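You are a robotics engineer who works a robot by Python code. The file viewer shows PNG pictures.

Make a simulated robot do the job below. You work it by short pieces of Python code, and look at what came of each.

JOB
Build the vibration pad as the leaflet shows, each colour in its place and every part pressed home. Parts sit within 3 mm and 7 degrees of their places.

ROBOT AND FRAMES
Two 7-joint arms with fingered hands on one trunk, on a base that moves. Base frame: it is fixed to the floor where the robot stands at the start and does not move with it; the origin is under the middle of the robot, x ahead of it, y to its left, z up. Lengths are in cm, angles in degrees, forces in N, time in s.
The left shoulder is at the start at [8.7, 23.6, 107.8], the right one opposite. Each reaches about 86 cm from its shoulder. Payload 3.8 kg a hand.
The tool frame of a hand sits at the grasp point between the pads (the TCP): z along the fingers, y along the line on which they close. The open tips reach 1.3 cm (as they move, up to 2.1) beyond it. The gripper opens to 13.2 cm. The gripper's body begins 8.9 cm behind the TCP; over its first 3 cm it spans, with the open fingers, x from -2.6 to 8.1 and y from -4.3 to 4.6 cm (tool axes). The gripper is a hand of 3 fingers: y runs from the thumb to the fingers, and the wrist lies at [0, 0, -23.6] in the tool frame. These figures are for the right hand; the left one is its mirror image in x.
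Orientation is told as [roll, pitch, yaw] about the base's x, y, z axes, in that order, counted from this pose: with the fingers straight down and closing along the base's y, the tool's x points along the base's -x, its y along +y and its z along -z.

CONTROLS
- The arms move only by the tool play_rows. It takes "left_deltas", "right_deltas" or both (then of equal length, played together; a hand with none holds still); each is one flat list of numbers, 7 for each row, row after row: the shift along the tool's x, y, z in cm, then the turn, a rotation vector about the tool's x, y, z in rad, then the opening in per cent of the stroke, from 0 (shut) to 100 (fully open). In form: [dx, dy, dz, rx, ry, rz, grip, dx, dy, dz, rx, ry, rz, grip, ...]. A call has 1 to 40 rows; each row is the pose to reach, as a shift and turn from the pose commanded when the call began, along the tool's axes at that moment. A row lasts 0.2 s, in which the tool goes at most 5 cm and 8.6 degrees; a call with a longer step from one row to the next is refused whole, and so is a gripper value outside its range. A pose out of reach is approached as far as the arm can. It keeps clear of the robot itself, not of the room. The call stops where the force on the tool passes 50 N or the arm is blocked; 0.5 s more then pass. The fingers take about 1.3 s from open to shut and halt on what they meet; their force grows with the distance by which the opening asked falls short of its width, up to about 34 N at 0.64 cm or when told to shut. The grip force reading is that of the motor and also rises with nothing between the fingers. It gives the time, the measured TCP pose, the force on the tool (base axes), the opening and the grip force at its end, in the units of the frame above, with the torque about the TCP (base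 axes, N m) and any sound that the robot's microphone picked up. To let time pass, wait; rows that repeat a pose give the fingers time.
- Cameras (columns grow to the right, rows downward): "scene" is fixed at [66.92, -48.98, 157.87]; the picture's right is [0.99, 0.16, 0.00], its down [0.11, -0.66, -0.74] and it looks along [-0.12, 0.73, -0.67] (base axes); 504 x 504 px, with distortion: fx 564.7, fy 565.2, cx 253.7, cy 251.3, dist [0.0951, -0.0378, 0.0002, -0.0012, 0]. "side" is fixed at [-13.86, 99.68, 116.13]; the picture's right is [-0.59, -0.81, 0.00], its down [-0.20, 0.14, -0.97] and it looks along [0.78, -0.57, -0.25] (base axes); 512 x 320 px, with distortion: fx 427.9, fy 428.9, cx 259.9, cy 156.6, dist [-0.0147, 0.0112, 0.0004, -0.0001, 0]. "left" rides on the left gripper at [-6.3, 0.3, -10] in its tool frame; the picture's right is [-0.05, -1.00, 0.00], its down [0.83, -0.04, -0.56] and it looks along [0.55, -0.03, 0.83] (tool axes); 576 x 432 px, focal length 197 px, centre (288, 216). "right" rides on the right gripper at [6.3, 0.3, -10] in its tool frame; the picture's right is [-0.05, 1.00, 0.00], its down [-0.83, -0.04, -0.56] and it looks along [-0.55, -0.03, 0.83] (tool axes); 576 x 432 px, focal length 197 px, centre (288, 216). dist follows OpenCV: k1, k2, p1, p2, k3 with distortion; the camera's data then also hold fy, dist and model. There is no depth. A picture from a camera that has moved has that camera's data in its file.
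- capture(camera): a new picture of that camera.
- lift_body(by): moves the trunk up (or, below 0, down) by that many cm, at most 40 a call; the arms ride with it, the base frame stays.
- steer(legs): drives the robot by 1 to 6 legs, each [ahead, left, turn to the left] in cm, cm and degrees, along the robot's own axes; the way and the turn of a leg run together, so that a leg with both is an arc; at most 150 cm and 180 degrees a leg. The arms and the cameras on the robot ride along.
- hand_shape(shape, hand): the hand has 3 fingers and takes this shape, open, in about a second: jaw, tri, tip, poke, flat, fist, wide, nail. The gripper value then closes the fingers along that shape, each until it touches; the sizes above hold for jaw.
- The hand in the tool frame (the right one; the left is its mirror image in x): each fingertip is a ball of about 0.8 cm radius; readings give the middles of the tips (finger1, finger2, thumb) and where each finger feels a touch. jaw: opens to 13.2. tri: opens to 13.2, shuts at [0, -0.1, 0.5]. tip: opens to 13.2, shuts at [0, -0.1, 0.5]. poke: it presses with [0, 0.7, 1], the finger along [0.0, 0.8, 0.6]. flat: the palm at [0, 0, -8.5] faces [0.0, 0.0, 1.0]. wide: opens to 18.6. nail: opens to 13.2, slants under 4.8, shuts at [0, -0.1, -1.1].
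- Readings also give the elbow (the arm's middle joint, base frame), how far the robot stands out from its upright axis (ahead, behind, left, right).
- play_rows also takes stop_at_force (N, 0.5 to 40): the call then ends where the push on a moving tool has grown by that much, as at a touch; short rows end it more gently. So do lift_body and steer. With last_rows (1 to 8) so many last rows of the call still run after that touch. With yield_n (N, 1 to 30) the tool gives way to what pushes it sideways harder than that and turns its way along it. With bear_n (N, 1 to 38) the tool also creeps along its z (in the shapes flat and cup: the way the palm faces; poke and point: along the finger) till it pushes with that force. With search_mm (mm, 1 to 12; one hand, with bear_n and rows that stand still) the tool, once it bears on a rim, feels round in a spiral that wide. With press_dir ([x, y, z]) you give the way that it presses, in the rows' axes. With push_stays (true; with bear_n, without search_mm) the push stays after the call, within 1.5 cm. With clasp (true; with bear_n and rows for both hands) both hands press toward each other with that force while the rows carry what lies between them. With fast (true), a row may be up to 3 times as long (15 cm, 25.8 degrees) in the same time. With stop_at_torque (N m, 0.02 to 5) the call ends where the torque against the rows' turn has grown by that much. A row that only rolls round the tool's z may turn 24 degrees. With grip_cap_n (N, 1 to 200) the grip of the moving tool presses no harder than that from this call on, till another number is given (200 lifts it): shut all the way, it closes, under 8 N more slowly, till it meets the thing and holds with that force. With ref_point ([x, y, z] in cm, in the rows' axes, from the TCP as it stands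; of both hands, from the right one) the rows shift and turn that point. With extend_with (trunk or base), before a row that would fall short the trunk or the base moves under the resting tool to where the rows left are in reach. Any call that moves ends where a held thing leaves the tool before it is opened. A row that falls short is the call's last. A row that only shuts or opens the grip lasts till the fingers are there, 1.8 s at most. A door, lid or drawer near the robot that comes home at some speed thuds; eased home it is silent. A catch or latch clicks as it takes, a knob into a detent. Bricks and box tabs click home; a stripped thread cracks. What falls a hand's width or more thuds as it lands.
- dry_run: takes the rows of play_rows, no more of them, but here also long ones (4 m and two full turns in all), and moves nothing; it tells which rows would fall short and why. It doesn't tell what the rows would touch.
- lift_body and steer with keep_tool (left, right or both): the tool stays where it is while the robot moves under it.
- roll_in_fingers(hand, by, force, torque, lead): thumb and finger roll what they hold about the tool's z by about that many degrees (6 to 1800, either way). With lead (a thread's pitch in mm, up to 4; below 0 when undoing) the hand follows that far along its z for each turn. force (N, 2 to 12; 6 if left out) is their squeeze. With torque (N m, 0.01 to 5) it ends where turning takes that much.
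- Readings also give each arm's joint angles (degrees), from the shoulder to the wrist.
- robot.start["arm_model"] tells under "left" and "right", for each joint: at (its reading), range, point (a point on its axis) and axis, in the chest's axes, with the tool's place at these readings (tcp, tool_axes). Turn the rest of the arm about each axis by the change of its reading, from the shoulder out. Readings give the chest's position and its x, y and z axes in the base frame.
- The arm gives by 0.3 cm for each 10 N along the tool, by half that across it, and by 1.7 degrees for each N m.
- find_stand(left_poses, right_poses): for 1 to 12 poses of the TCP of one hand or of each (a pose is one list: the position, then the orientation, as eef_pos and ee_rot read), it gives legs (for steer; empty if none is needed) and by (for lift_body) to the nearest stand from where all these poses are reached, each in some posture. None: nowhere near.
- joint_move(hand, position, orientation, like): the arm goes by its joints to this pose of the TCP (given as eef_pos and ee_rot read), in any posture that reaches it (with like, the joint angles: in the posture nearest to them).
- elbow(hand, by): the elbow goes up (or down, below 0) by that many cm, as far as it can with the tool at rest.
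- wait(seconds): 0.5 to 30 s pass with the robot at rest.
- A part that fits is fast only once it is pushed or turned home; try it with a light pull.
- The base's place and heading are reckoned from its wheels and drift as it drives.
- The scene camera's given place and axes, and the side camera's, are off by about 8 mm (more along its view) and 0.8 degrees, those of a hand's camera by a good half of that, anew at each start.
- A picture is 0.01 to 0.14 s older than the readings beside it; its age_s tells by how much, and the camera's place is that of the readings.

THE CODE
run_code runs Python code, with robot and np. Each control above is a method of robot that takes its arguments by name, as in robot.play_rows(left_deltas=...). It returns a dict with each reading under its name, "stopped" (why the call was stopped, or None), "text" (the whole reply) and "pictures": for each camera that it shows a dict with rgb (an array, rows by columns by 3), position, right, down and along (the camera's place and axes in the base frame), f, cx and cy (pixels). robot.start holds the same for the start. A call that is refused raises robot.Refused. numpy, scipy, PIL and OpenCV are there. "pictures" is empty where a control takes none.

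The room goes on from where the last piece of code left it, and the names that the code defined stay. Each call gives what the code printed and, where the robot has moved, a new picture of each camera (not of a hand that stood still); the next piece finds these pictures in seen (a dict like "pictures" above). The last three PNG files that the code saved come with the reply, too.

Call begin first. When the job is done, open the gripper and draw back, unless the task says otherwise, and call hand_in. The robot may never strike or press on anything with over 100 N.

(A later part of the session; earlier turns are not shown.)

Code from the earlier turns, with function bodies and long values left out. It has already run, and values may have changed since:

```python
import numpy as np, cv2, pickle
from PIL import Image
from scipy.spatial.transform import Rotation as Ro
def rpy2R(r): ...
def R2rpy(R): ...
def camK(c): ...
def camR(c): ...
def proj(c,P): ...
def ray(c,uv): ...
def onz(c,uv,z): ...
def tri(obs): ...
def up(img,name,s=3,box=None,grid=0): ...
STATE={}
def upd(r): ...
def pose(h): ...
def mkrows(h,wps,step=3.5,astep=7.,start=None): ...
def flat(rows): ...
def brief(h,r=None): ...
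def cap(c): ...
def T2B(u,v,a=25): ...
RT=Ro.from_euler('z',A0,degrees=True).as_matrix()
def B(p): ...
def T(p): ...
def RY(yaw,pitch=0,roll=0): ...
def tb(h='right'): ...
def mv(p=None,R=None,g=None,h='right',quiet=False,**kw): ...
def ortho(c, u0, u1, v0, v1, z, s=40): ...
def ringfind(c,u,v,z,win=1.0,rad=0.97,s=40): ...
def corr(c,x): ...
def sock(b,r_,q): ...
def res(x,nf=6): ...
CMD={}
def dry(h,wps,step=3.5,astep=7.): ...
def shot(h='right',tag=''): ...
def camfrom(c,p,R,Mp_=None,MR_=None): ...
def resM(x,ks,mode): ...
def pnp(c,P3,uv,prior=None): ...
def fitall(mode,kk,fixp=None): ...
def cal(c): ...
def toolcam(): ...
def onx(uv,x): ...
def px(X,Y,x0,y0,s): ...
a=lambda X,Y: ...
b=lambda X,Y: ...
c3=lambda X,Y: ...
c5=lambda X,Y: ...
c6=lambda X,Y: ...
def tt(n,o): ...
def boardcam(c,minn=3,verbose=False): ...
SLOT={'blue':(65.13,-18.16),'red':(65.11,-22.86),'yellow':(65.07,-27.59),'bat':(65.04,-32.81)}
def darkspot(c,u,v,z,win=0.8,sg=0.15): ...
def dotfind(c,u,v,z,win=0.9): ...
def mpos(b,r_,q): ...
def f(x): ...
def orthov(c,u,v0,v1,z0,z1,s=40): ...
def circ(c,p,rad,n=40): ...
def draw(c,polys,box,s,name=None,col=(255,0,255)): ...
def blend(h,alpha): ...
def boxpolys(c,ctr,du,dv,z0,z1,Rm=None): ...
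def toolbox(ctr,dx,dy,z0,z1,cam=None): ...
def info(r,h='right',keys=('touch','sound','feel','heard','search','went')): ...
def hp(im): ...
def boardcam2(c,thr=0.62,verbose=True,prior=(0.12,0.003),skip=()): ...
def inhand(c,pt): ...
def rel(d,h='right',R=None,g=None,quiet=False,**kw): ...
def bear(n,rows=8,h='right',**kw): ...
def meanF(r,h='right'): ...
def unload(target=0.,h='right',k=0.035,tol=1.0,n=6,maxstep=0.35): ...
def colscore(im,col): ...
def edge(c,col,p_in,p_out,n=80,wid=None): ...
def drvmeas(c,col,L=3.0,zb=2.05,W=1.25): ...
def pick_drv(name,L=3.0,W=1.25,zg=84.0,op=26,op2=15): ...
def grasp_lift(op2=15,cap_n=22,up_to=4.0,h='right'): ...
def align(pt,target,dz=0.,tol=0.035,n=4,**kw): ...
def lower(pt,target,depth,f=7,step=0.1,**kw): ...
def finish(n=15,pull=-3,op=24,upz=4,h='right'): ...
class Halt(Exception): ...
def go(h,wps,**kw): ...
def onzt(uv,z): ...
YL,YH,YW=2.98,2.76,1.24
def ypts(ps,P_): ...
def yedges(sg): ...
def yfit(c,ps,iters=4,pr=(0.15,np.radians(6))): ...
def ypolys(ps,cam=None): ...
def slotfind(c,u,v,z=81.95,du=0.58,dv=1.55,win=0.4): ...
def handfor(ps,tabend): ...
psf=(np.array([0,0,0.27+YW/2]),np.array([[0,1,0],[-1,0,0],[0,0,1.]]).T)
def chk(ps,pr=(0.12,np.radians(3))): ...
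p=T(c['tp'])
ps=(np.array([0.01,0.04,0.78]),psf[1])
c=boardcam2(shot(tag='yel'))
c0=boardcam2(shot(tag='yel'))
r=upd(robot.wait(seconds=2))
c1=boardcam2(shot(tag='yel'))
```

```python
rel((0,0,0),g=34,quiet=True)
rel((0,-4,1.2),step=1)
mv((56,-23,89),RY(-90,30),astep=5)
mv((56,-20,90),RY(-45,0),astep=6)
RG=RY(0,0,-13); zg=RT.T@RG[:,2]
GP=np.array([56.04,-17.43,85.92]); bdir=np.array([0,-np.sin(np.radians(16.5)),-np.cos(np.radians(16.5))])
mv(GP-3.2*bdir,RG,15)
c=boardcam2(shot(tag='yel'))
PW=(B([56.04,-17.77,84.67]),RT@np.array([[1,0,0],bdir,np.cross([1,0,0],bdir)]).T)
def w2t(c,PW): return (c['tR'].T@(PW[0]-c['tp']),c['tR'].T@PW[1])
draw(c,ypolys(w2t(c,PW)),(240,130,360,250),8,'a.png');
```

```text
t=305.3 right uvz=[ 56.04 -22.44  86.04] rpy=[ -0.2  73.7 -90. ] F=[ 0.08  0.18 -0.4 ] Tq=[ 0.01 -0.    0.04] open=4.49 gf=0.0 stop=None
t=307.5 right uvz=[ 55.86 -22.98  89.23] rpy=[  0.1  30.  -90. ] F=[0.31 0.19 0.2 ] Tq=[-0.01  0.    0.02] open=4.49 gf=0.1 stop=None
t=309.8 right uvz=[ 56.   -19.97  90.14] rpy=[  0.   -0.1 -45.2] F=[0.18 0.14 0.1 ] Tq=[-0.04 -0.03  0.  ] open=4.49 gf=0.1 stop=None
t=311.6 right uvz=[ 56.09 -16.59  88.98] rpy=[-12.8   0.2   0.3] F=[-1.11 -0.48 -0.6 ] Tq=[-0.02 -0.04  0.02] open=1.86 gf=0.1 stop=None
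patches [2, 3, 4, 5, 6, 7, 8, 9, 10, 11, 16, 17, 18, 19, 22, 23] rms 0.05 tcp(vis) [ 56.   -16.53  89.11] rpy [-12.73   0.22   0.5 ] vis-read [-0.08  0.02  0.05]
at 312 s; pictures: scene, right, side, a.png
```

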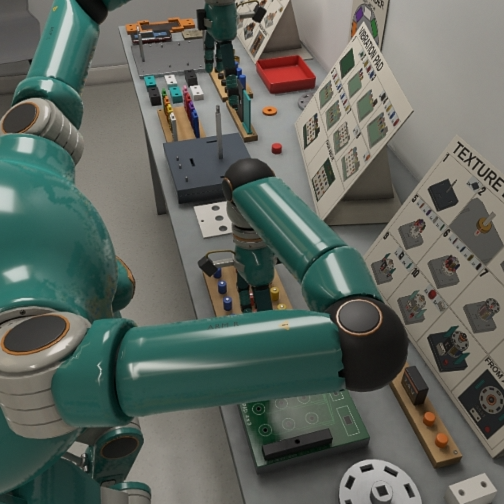

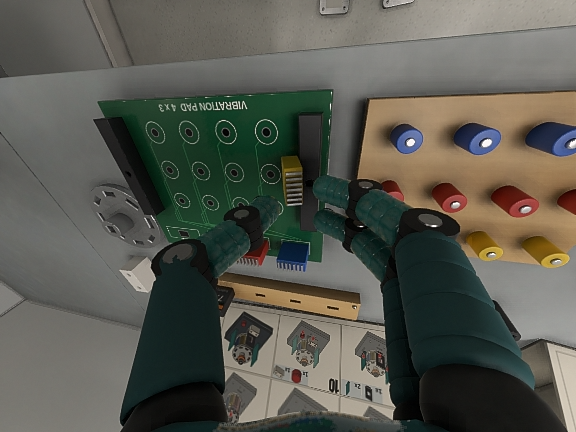

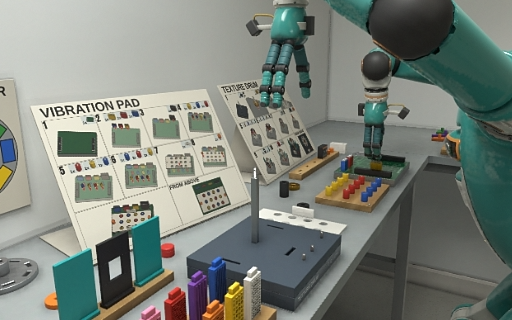

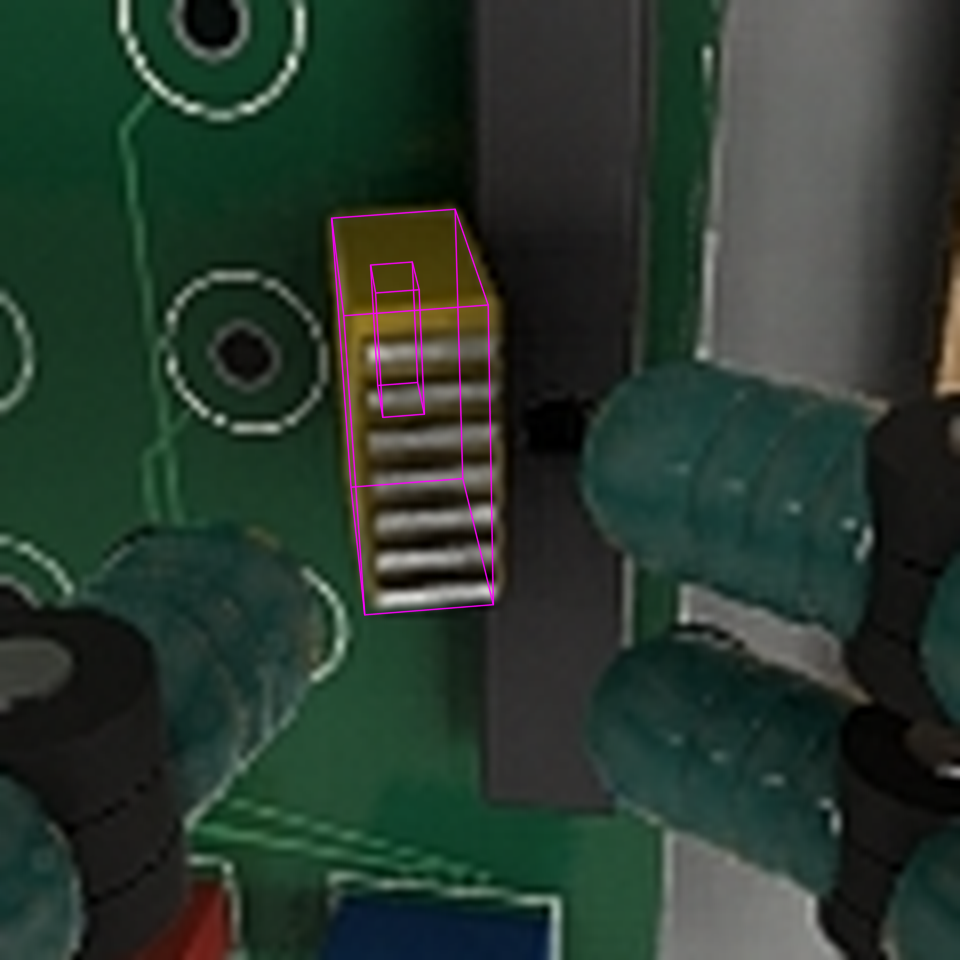

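```python
bdir=np.array([0,-np.sin(np.radians(18)),-np.cos(np.radians(18))])
PW=(B([56.0,-17.73,84.67]),RT@np.array([[1,0,0],bdir,np.cross([1,0,0],bdir)]).T)
GP=np.array([56.0,-17.36,85.92]); RG=RY(-0.3,0,-14)
p=T(c['tp']); r=rel(GP-1.8*bdir-p,R=RG,g=16,step=0.5)
c=boardcam2(shot(tag='yel')); p=T(c['tp'])
i0=draw(c,ypolys(w2t(c,PW)),(255,145,345,255),7)
r=rel(GP-p,step=0.15,stop_at_force=2); info(r)
c=boardcam2(shot(tag='yel')); print(w2t(c,PW)[0])
i1=draw(c,ypolys(w2t(c,PW)),(255,145,345,255),7)
Image.fromarray(np.hstack([i0,i1])).save('a.png')
```

```text
t=312.6 right uvz=[ 55.99 -16.73  87.59] rpy=[-14.    0.2  -0.2] F=[ 0.47 -0.88 -0.3 ] Tq=[ 0.01 -0.   -0.04] open=2.02 gf=0.2 stop=None
patches [2, 3, 4, 5, 6, 7, 8, 9, 10, 11, 16, 17, 18, 19, 20, 23] rms 0.05 tcp(vis) [ 55.96 -16.73  87.68] rpy [-13.98   0.25  -0.04] vis-read [-0.04 -0.    0.06]
t=315.5 right uvz=[ 55.92 -17.42  85.79] rpy=[-14.    0.2  -0.2] F=[ 0.06 -0.58  0.7 ] Tq=[-0.01  0.04 -0.03] open=2.02 gf=0.0 stop=None
    right_fingertips: [[1.24, 1.85, 0.53], [-1.27, 1.79, 0.49], [-0.09, -2.03, 0.52]]
patches [0, 2, 3, 4, 5, 6, 7, 8, 9, 10, 11, 16, 17, 18, 19, 20] rms 0.04 tcp(vis) [ 56.   -17.36  85.85] rpy [-13.94   0.24  -0.05] vis-read [-0.    0.1   0.08]
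[-0.01 -0.07  1.24]
at 316 s; pictures: scene, right, side, a.png
```

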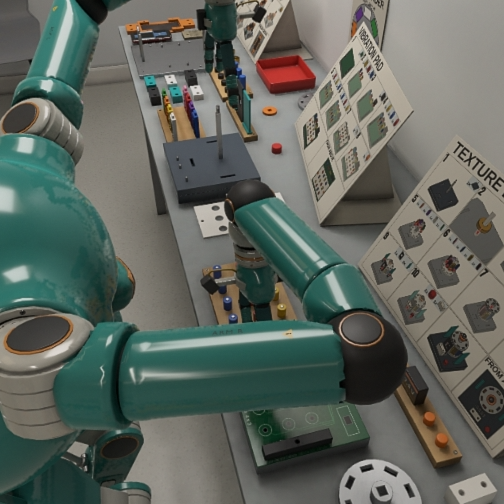

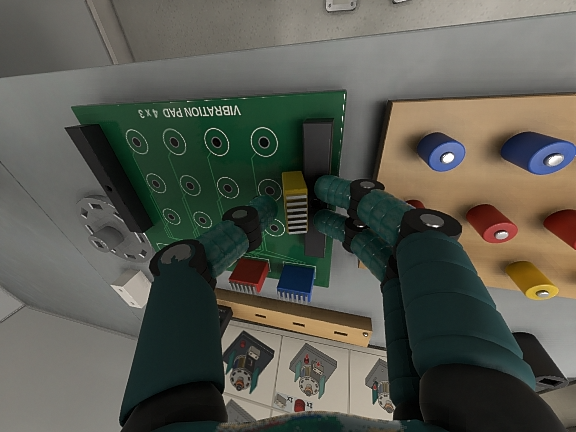

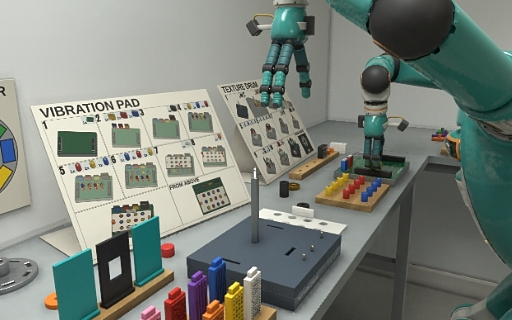

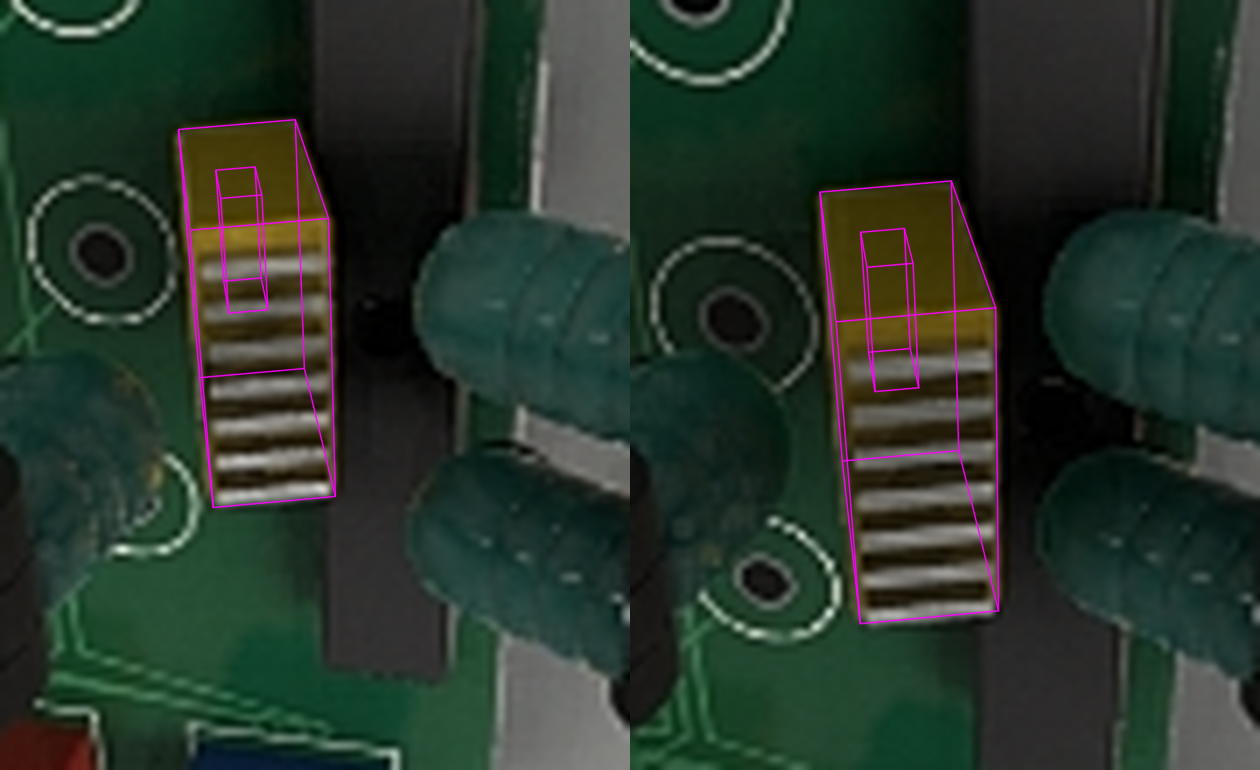

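```python
r=rel((0,0,0),g=0,grip_cap_n=8,hold=3); info(r)
r=rel((0,0.1,0.8),step=0.3,hold=1); info(r)
c0=boardcam2(shot(tag='yel'))
r=upd(robot.wait(seconds=3)); tb(); info(r)
c1=boardcam2(shot(tag='yel'))
psg=(np.array([-0.01,-0.07,1.24]),w2t(c,PW)[1])
Image.fromarray(np.hstack([draw(cc,ypolys(psg),(255,145,345,255),7) for cc in (c0,c1)])).save('a.png')
```

```text
t=317.1 right uvz=[ 55.91 -17.42  85.8 ] rpy=[-14.    0.2  -0.2] F=[0.22 0.01 0.  ] Tq=[-0.03  0.03  0.  ] open=0.88 gf=8.3 stop=None
    right_mean force: [-0.01, 0.13, 0.16]
    right_fingertips: [[1.2, 1.29, 0.55], [-1.23, 1.34, 0.44], [0.05, -1.31, 0.45]]
    right_touch: [[1.17, 0.7, 0.42], [-1.2, 0.74, 0.44], [0.0, -0.58, 0.5]]
t=318.0 right uvz=[ 56.02 -17.27  86.54] rpy=[-14.    0.2  -0.2] F=[0.43 0.46 0.9 ] Tq=[ 0.    0.01 -0.02] open=0.88 gf=8.1 stop=None
    right_fingertips: [[1.2, 1.29, 0.55], [-1.23, 1.34, 0.44], [0.05, -1.31, 0.45]]
    right_touch: [[1.22, 0.68, 0.35], [-1.07, 0.65, 0.46], [-0.06, -0.54, 0.48]]
patches [2, 3, 4, 5, 6, 7, 8, 9, 10, 11, 16, 17, 18, 19, 23] rms 0.05 tcp(vis) [ 55.98 -17.24  86.64] rpy [-13.92   0.25  -0.  ] vis-read [0.   0.04 0.09]
t=321.0 right uvz=[ 56.03 -17.27  86.53] rpy=[-13.9   0.2  -0.2] F=[ 0.38 -0.84  0.4 ] Tq=[ 0.02  0.02 -0.01] open=0.88 gf=8.1 stop=None
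    right_mean force: [-0.01, 0.15, 0.0]
    right_fingertips: [[1.2, 1.29, 0.55], [-1.23, 1.34, 0.44], [0.05, -1.31, 0.45]]
    right_touch: [[1.22, 0.72, 0.33], [-1.03, 0.67, 0.4], [-0.05, -0.52, 0.55]]
patches [2, 3, 4, 5, 6, 7, 8, 9, 10, 11, 16, 17, 18, 19, 23] rms 0.05 tcp(vis) [ 55.99 -17.24  86.63] rpy [-13.9    0.23  -0.01] vis-read [0.   0.04 0.09]
at 321 s; pictures: scene, right, side, a.png
```

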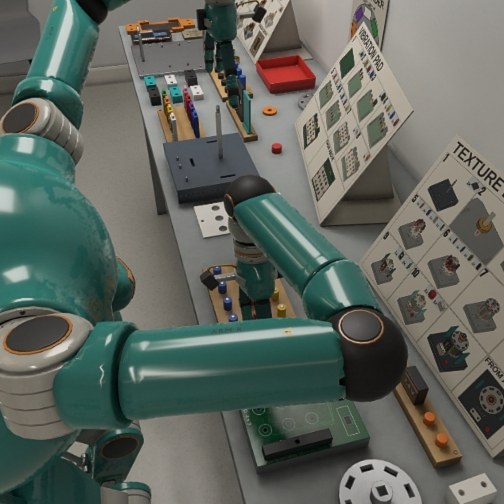

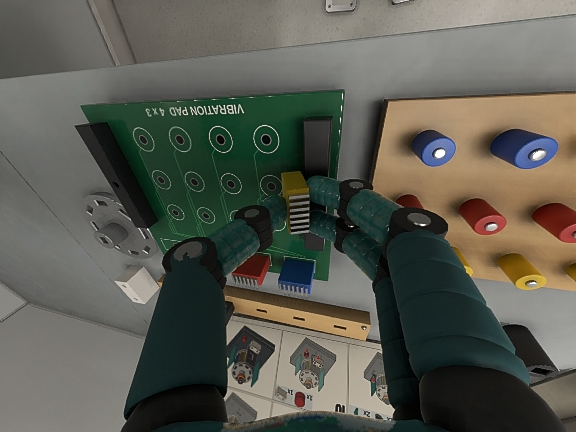

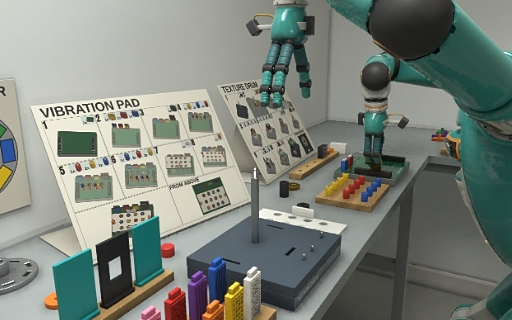

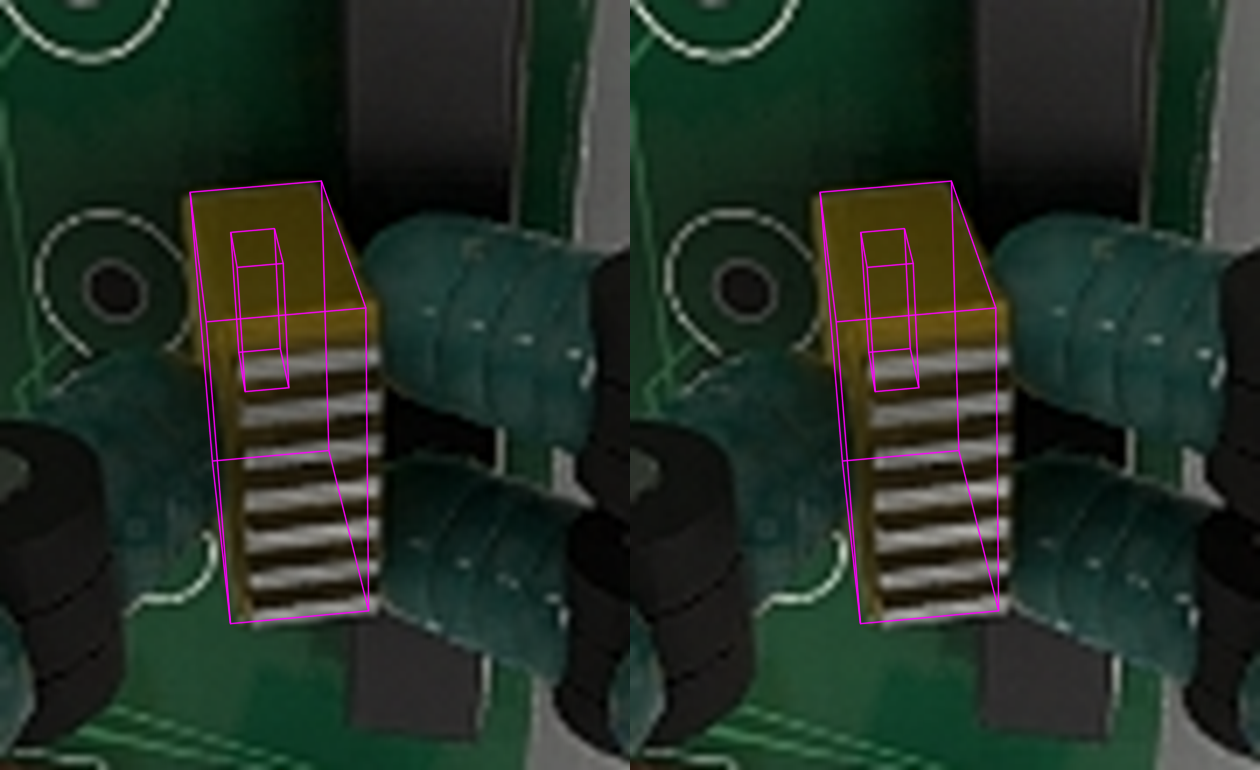

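```python
def topps(x,y,z,roll):
    b=np.array([0,-np.sin(np.radians(roll)),np.cos(np.radians(roll))]); a=np.array([1.,0,0])
    return (np.array([x,y,z]),np.array([a,b,np.cross(a,b)]).T)
def topfit(c,col,ps):
    # edges across the thickness: low on the end face, and along the top
    out=[]
    for b,aa in ((1.1,(YL/2,)),(-1.3,(1.3,1.25))):
        ys=[]
        for sg in(1,-1):
            P0=ypts(ps,[aa[0],b,sg*(YW/2-.3)]); P1=ypts(ps,[aa[0],b,sg*(YW/2+.3)])
            e=edge(c,col,P0,P1,wid=[ps[1][:,1]*k for k in(-.1,0,.1)]); ys.append((e-ps[0])@ps[1][:,2])
        out.append(ys)
    return np.array(out)
psg=topps(-0.02,-0.045,1.24,7)
print(topfit(c1,'yellow',psg))
tg=SLOT['yellow']
Rup=RT@Ro.from_euler('z',-0.35,degrees=True).as_matrix()@np.array([[0,1,0],[0,0,-1],[-1,0,0]]).T
def hand_for(ps,tabend,RP=Rup):
    R=RP@ps[1].T; return T(B(tabend)+np.array([0,0,YH/2+0.85])-R@ps[0]),R
p_,R_=hand_for(psg,[tg[0],tg[1],83.2]); print(p_,R2rpy(RT.T@R_))
rel((0,-1.0,1.0),step=0.6)
mv((58,-25,86.8),RY(-45,0,-7),step=1.2,astep=5)
mv((60,p_[1],p_[2]),R_,step=1.2,astep=5)
mv(p_,step=1.0,stop_at_force=3)
c=boardcam2(shot(tag='yel')); print(topfit(c,'yellow',psg)); print('tab end',inhand(c,ypts(psg,[0,YH/2+.85,0])),tg)
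draw(c,ypolys(psg)+boxpolys(c,tg,.55,1.5,82.42,82.42),(245,135,355,255),8,'a.png');
```

```text
[[ 0.75 -0.76]
 [ 0.89 -0.71]]
[ 64.96 -27.57  86.67] [  7.     0.   -90.35]
t=322.1 right uvz=[ 56.1  -18.44  87.59] rpy=[-13.9   0.2  -0.2] F=[-0.04 -0.09 -0.3 ] Tq=[ 0.01 -0.    0.03] open=0.88 gf=7.7 stop=None
t=324.4 right uvz=[ 57.9  -24.96  86.67] rpy=[ -6.9   0.1 -45.1] F=[-0.66 -0.47  0.1 ] Tq=[-0.   -0.05  0.04] open=0.8 gf=8.0 stop=None
t=326.9 right uvz=[ 60.04 -27.48  86.75] rpy=[  7.1   0.  -90.2] F=[-1.18  0.77 -0.5 ] Tq=[ 0.   -0.02  0.02] open=0.8 gf=7.5 stop=None
t=329.3 right uvz=[ 64.89 -27.66  86.59] rpy=[  7.   -0.1 -90.1] F=[ 0.18  0.14 -0.1 ] Tq=[-0.04 -0.03 -0.01] open=0.79 gf=7.9 stop=None
patches [0, 1, 2, 4, 5, 6, 7, 8, 9, 10, 11, 16, 17, 18, 19, 20, 21] rms 0.05 tcp(vis) [ 64.94 -27.53  86.72] rpy [  7.1   -0.02 -90.09] vis-read [0.   0.08 0.09]
[[ 0.69 -0.76]
 [ 0.71 -0.66]]
tab end [ 65.05 -27.56  83.25] (65.07, -27.59)
at 329 s; pictures: scene, right, side, a.png
```

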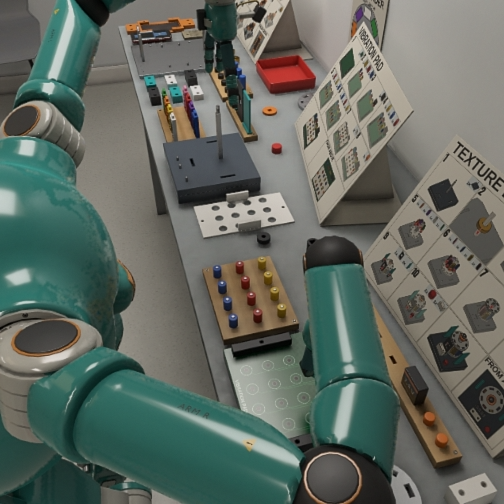

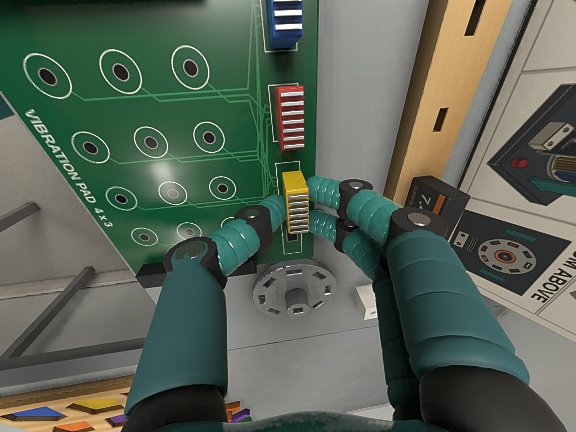

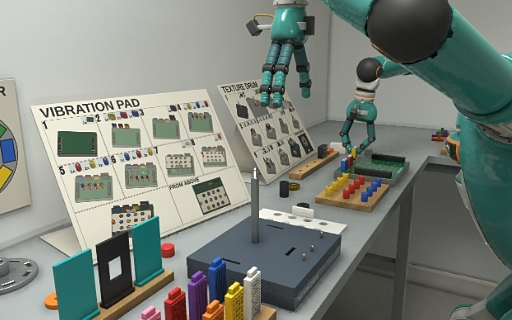

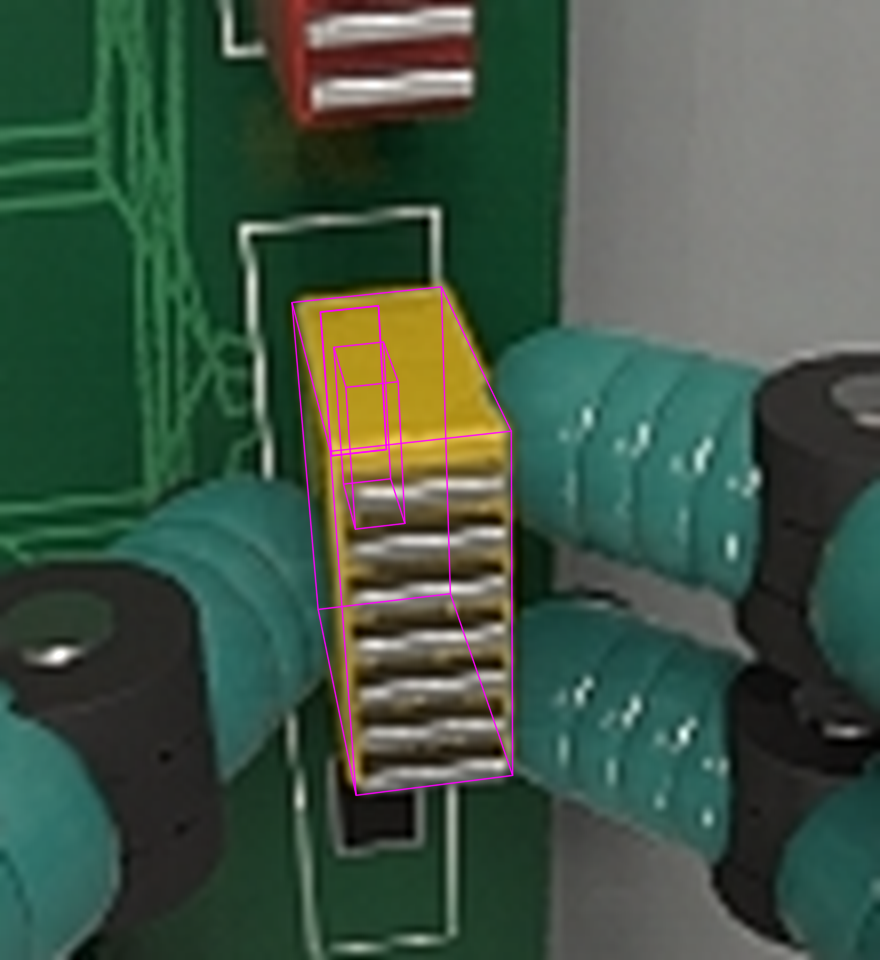

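```python
te=ypts(psg,[0,YH/2+.85,0])
rel((0.02,-0.05,-0.6),step=0.3)
c,p=align(te,tg,dz=-0.02,tol=0.04,n=3)
c,p=lower(te,tg,p[2]-81.55,f=3,step=0.07)
draw(c,ypolys(psg)+boxpolys(c,tg,1.24,2.98,82.42,82.42),(245,135,355,255),8,'a.png');
```

```text
t=330.2 right uvz=[ 64.85 -27.53  86.  ] rpy=[  7.1  -0.1 -90.1] F=[0.3  0.63 0.2 ] Tq=[ 0.02 -0.01 -0.01] open=0.79 gf=7.8 stop=None
patches [0, 1, 2, 4, 5, 6, 7, 8, 9, 10, 11, 15, 16, 17, 18, 19, 20, 21] rms 0.06 tcp(vis) [ 64.95 -27.55  86.16] rpy [  7.17  -0.06 -90.09] vis-read [0.04 0.04 0.07]
   at [ 65.07 -27.58  82.69] err [ 0.   -0.01]
t=332.6 right uvz=[ 64.95 -27.7   85.62] rpy=[  7.1  -0.1 -90.1] F=[0.43 0.68 0.6 ] Tq=[ 0.01  0.03 -0.03] open=0.79 gf=8.0 stop=stopped in row 10 (right hand): the force on the tool changed by as much as was asked; the commanded pose now lies on the row's line, as far along as the tool got
   now [ 65.03 -27.61  82.28] err [0.04 0.02]
at 333 s; pictures: scene, right, side, a.png
```

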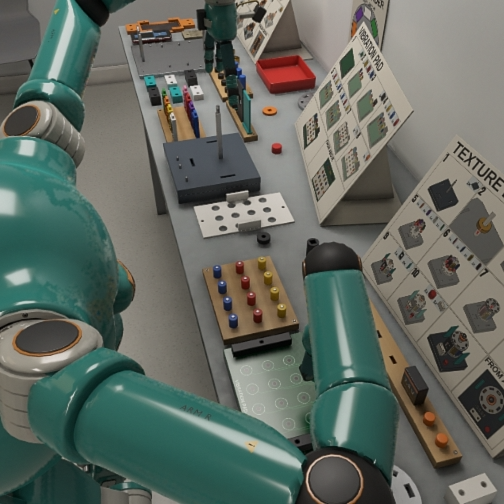

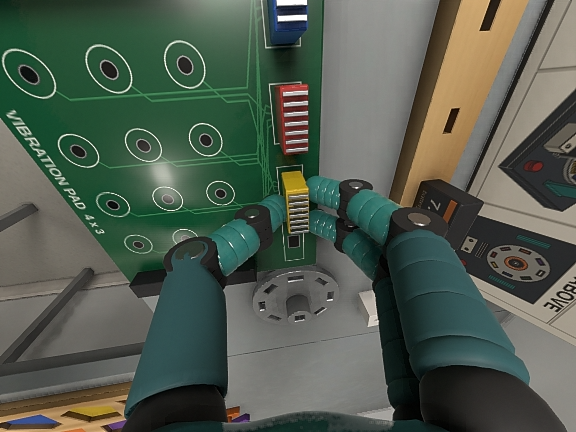

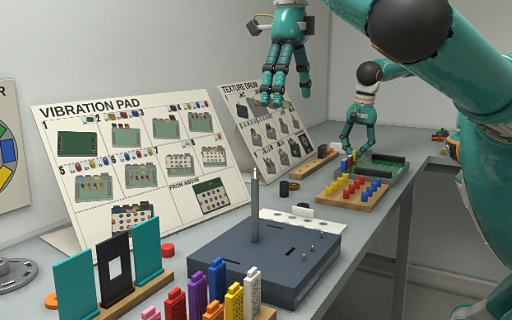

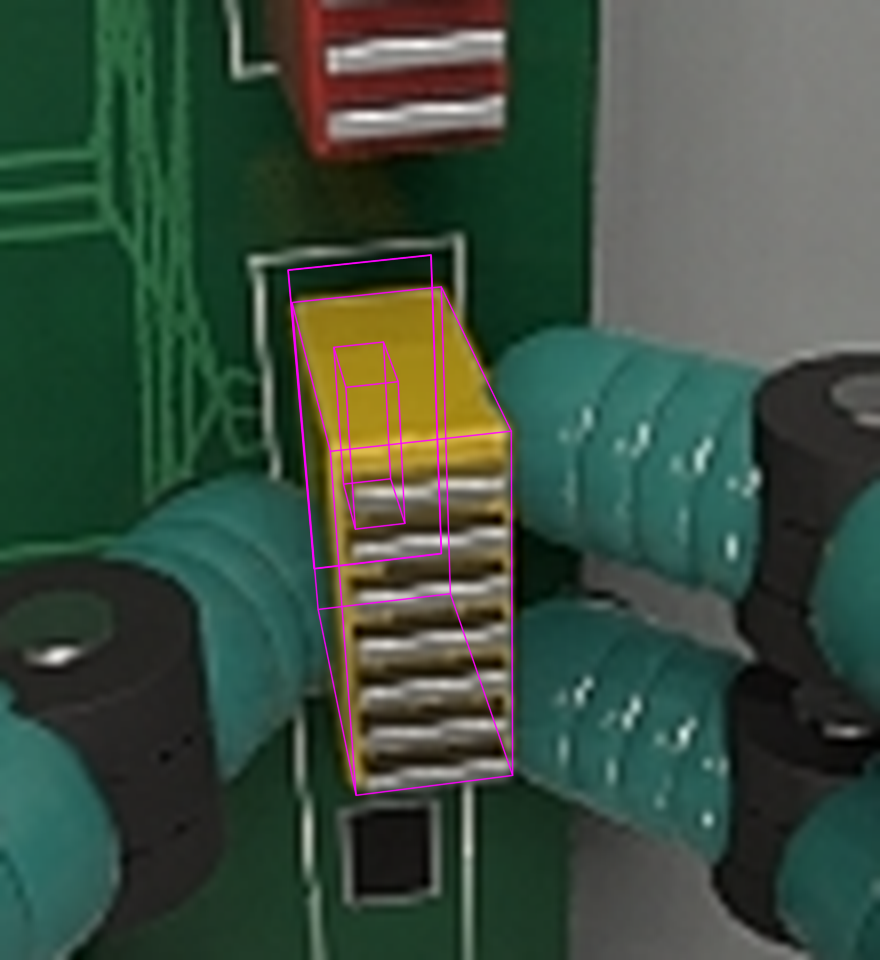

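```python
r=rel((0.02,0,0),g=0,grip_cap_n=18,hold=2); 
r=rel((0,0,-1.4),step=0.08,stop_at_force=14); info(r)
c=boardcam2(shot(tag='yel')); print('foot',inhand(c,ypts(psg,[0,YH/2,0])),tg)
draw(c,ypolys(psg)+boxpolys(c,tg,1.24,2.98,82.42,82.42),(245,135,355,255),8,'a.png');
```

```text
t=333.3 right uvz=[ 65.   -27.66  85.6 ] rpy=[  7.   -0.1 -90.1] F=[-0.05  0.13 -0.7 ] Tq=[0.03 0.05 0.03] open=0.93 gf=18.3 stop=None
   >> ['heard: snap']
t=337.1 right uvz=[ 64.95 -27.53  84.93] rpy=[  7.4   0.  -90.2] F=[-2.04 -0.59 13.  ] Tq=[-0.    0.02 -0.05] open=1.01 gf=17.8 stop=None
    right_fingertips: [[1.16, 1.26, 0.44], [-1.23, 1.34, 0.44], [0.01, -1.21, 0.36]]
    right_touch: [[1.09, 0.64, 0.46], [-1.18, 0.68, 0.4], [-0.01, -0.6, 0.39]]
    heard: snap
patches [0, 1, 2, 4, 5, 6, 9, 10, 11, 15, 17, 18, 19, 20, 21] rms 0.07 tcp(vis) [ 64.95 -27.54  84.93] rpy [  7.49   0.08 -90.06] vis-read [-0.01 -0.01  0.05]
foot [ 65.08 -27.56  82.31] (65.07, -27.59)
at 337 s; pictures: scene, right, side, a.png
```

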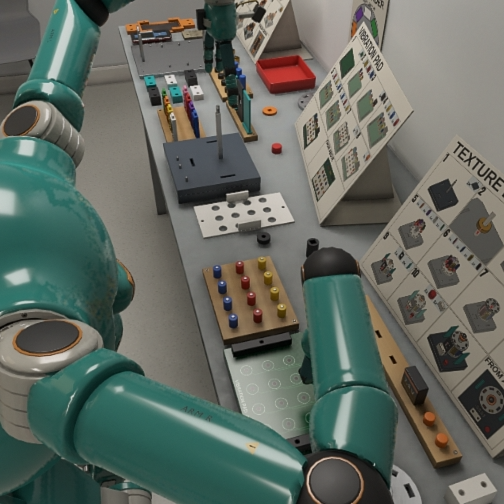

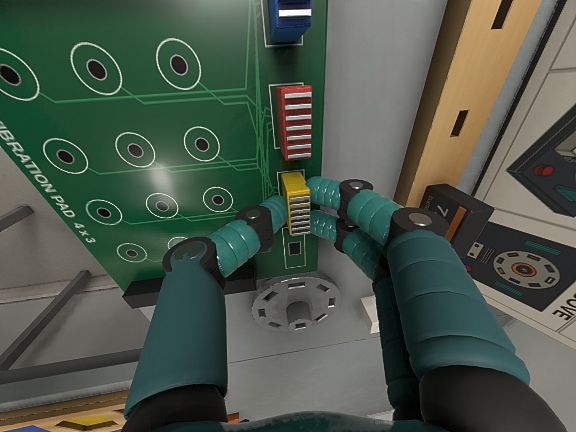

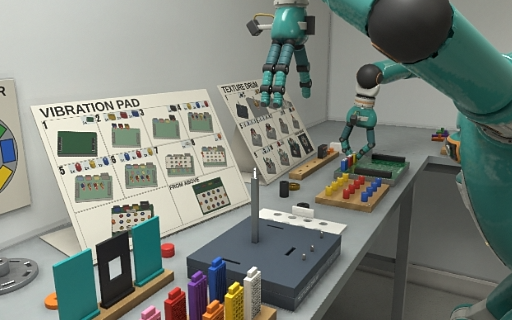

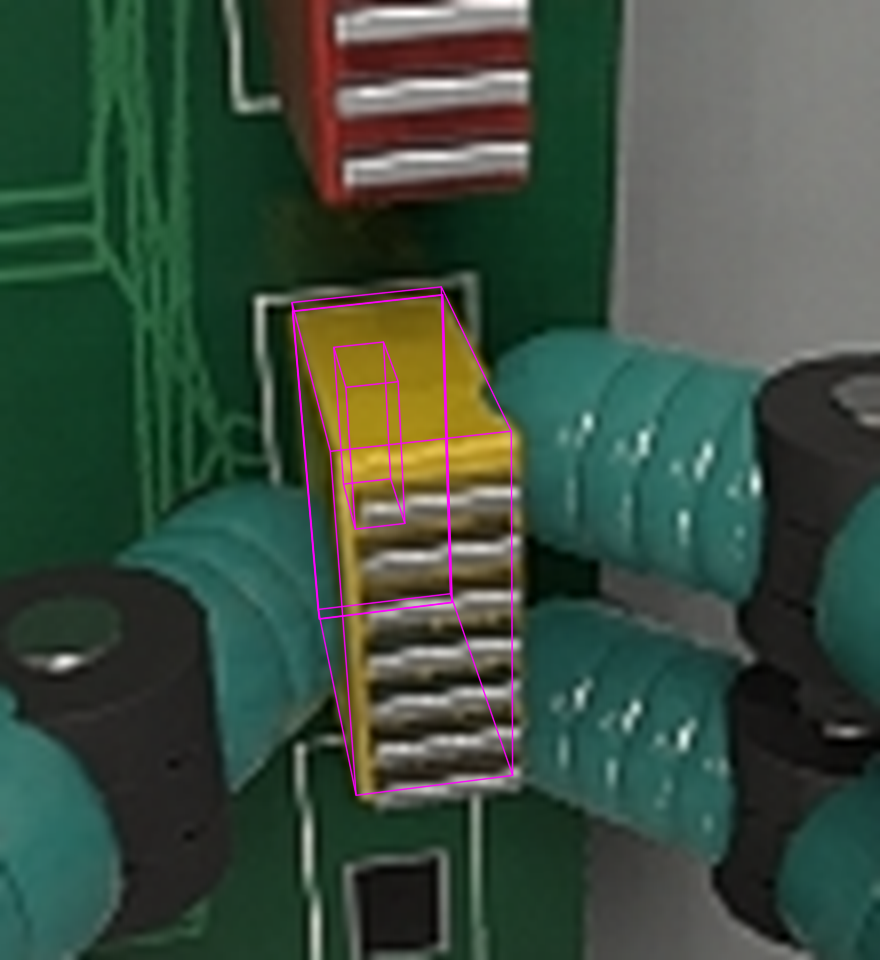

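```python
rel((0,0,0.45),hold=2,quiet=True); z0=STATE['right_eef_pos'][2]
r=unload(-3); print('pull',meanF(r),STATE['right_eef_pos'][2]-z0)
r=unload(0)
rel((0,0,0),g=24,hold=1); CMD['right']=pose('right')
rel((-0.4,0,4),step=1.2)
c=boardcam2(shot(tag='after'))
i0=draw(c,sum([boxpolys(c,SLOT[k],1.24,2.98,82.42,85.18) for k in('blue','red','yellow')],[]),(250,0,350,230),4.5)
BAT=np.array([76.67,-30.67])
mv((*BAT,90),RY(-90.3),30); mv((*BAT,88),quiet=True)
r=mv((*BAT,83.9),step=1,stop_at_force=4); assert not r['stopped']
c=cal(shot(tag='bat'))
i1=draw(c,toolbox((0,0),4.3,1.65,2.1,-1.8),(235,130,365,360),4.5)
Image.fromarray(np.hstack([i0,i1])).save('a.png')
```

```text
unload: z 84.85 F [-0.56  1.38 -0.41] []
   unload: z 84.87 F [-0.42  0.97 -2.12] []
pull [-0.42  0.97 -2.12] 0.05000000000001137
   unload: z 84.86 F [-0.16  1.65 -1.16] []
   unload: z 84.86 F [ 0.28  2.71 -0.81] []
t=345.0 right uvz=[ 64.83 -27.63  84.81] rpy=[  7.   -0.2 -90.1] F=[-0.72  0.11  0.4 ] Tq=[-0.03  0.03 -0.02] open=3.05 gf=0.1 stop=None
t=346.3 right uvz=[ 64.61 -27.7   88.95] rpy=[  7.   -0.2 -90.2] F=[ 0.1  -0.49 -0.1 ] Tq=[0. 0. 0.] open=3.06 gf=0.1 stop=None
patches [0, 1, 2, 4, 5, 6, 7, 8, 9, 10, 11, 15, 16, 17, 18, 19, 20, 21, 22, 23] rms 0.05 tcp(vis) [ 64.62 -27.6   89.01] rpy [  7.22  -0.06 -90.13] vis-read [-0.07  0.09  0.06]
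t=347.6 right uvz=[ 76.68 -30.79  90.11] rpy=[  0.    0.2 -90.2] F=[ 0.63 -0.3   0.1 ] Tq=[-0.03  0.01  0.  ] open=3.85 gf=0.0 stop=None
t=350.3 right uvz=[ 76.73 -30.73  83.81] rpy=[  0.2   0.1 -90.2] F=[ 0.57  0.28 -0.7 ] Tq=[-0.02 -0.   -0.03] open=3.84 gf=0.1 stop=None
at 350 s; pictures: scene, right, side, a.png
```

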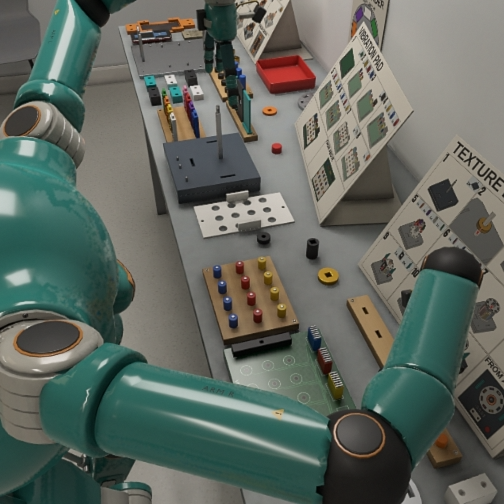

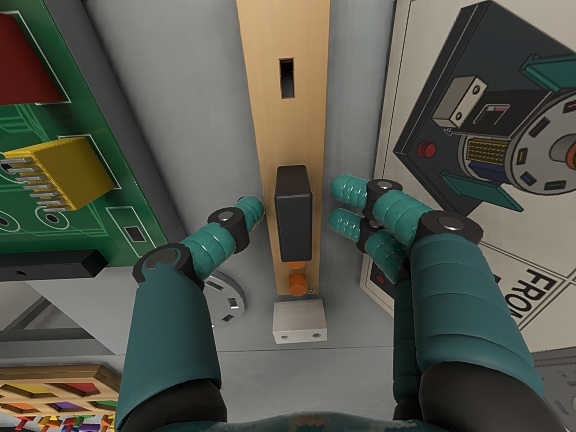

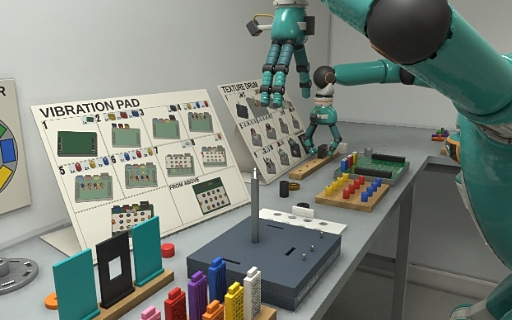

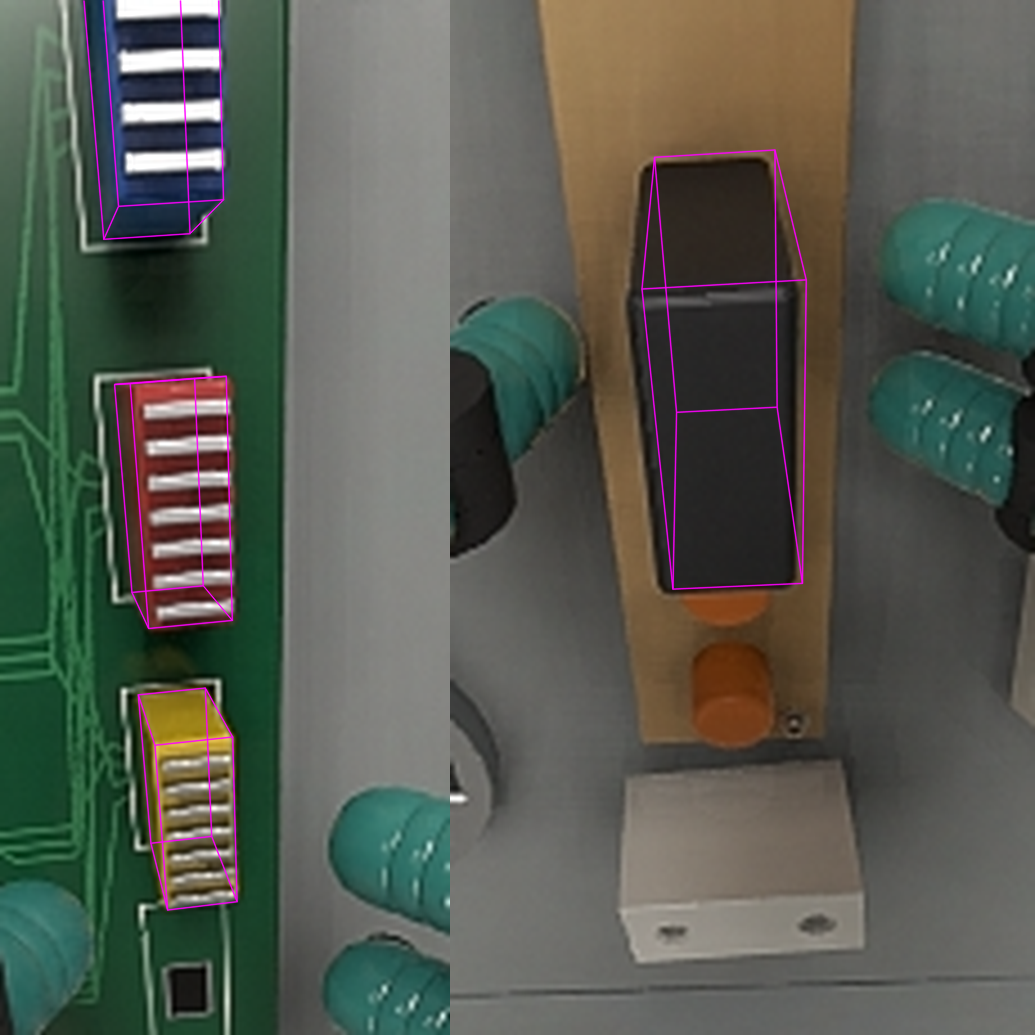

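```python
rel((-0.12,-0.04,0),hold=1)
def batmeas(c,zb=2.1,L=4.3,W=1.72):
    xe=edge(c,'bat',[L/2-.4,0,zb],[L/2+.4,0,zb],wid=[[0,y,0] for y in(-.3,-.15,0,.15,.3)])[0]
    o=[]
    for xx,zz in((L/2,zb-.45),(L/2-.2,-1.7),(-L/2+.4,-1.7)):
        yl=edge(c,'bat',[xx,-W/2+.3,zz],[xx,-W/2-.3,zz],wid=[[0,0,z] for z in(-.1,0,.1)])[1]
        yr=edge(c,'bat',[xx,W/2-.3,zz],[xx,W/2+.3,zz],wid=[[0,0,z] for z in(-.1,0,.1)])[1]; o.append(((yl+yr)/2,yr-yl))
    return xe-L/2,np.array(o).T
c=cal(shot(tag='bat')); print(batmeas(c))
c=grasp_lift(op2=19,cap_n=14,up_to=2.2); print(batmeas(c)); info({'text':''})
r=upd(robot.wait(seconds=2)); info(r)
c1=cal(shot(tag='bat')); print(batmeas(c1))
Image.fromarray(np.hstack([draw(cc,toolbox((0,0),4.3,1.72,2.1,-1.8),(255,150,345,280),7) for cc in (c,c1)])).save('a.png')
```

```text
t=350.7 right uvz=[ 76.61 -30.61  84.01] rpy=[  0.2   0.1 -90.2] F=[ 0.51 -0.57 -0.3 ] Tq=[-0.03  0.    0.01] open=3.84 gf=0.1 stop=None
(np.float64(-0.1203932668526444), array([[-0.04, -0.03, -0.05],
       [ 1.6 ,  1.74,  1.75]]))
t=353.0 right uvz=[ 76.6  -30.61  83.98] rpy=[  0.2   0.1 -90.2] F=[0.3  0.63 0.2 ] Tq=[-0.02 -0.    0.02] open=1.37 gf=14.1 stop=None
    right_mean force: [0.15, 0.13, 0.11]
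    right_fingertips: [[1.19, 1.55, 0.5], [-1.2, 1.39, 0.45], [-0.04, -1.61, 0.42]]
    right_touch: [[1.2, 0.83, 0.55], [-1.08, 0.91, 0.47], [0.03, -0.9, 0.33]]
t=354.1 right uvz=[ 76.7  -30.63  85.1 ] rpy=[  0.2   0.1 -90.2] F=[-0.18  0.08 -1.3 ] Tq=[0.02 0.   0.02] open=1.37 gf=14.3 stop=None
(np.float64(0.005303863270077258), array([[-0.06,  0.07,  0.03],
       [ 1.67,  1.71,  1.69]]))
    
    right_mean force: [0.02, 0.0, -0.45]
    right_fingertips: [[1.18, 1.42, 0.44], [-1.2, 1.39, 0.45], [-0.04, -1.61, 0.42]]
    right_touch: [[1.21, 0.84, 0.52], [-1.1, 0.87, 0.47], [0.06, -0.97, 0.41]]
(np.float64(0.1442307299022194), array([[-0.06,  0.05,  0.1 ],
       [ 1.68,  1.65,  1.73]]))
at 357 s; pictures: scene, right, side, a.png
```

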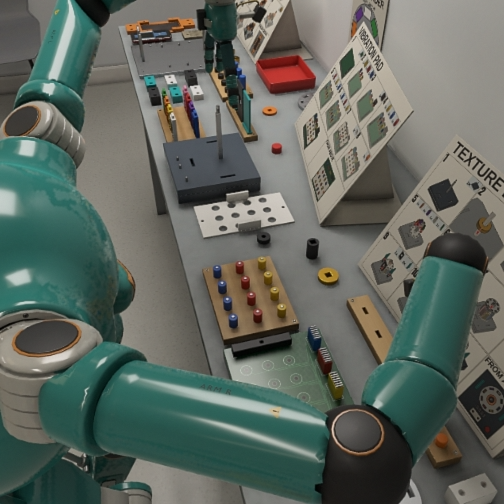

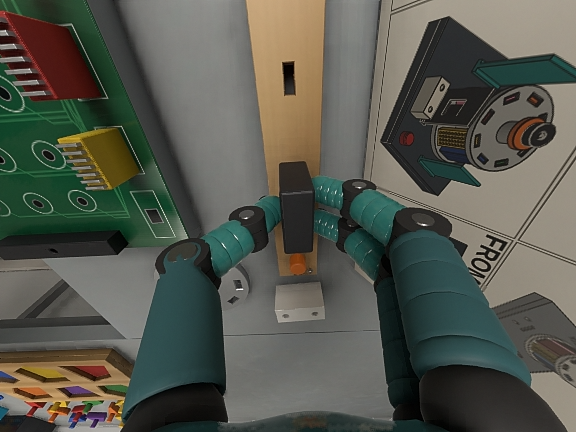

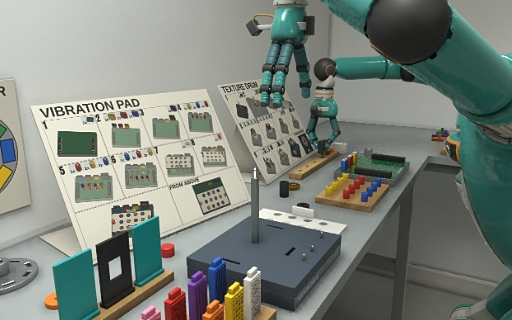

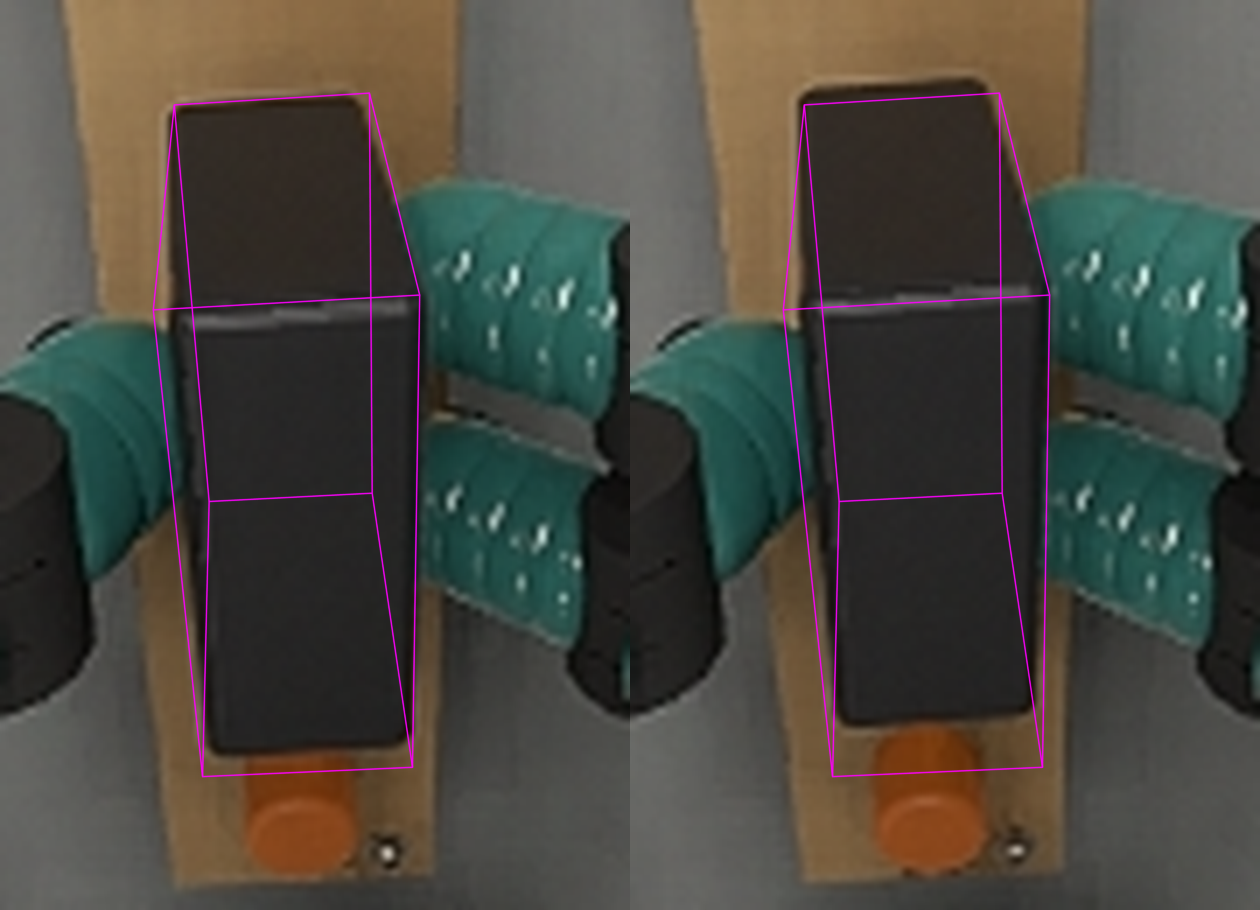

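```python
r=rel((-0.03,0,-1.7),step=0.35,stop_at_force=3); info(r)
c=cal(shot(tag='bat')); print(batmeas(c))
draw(c,toolbox((0,0),4.3,1.72,2.1,-1.8),(255,150,345,280),7,'a.png');
```

```text
t=358.1 right uvz=[ 76.74 -30.65  84.59] rpy=[  0.2   0.1 -90.2] F=[0.34 0.5  1.3 ] Tq=[-0.   -0.03 -0.01] open=1.39 gf=13.4 stop=None
    right_fingertips: [[1.18, 1.42, 0.44], [-1.2, 1.39, 0.45], [-0.04, -1.61, 0.42]]
    right_touch: [[1.18, 0.86, 0.47], [-1.11, 0.82, 0.58], [-0.01, -0.85, 0.43]]
(np.float64(0.0773855210178227), array([[-0.05,  0.03, -0.03],
       [ 1.67,  1.64,  1.56]]))
at 358 s; pictures: scene, right, side, a.png
```

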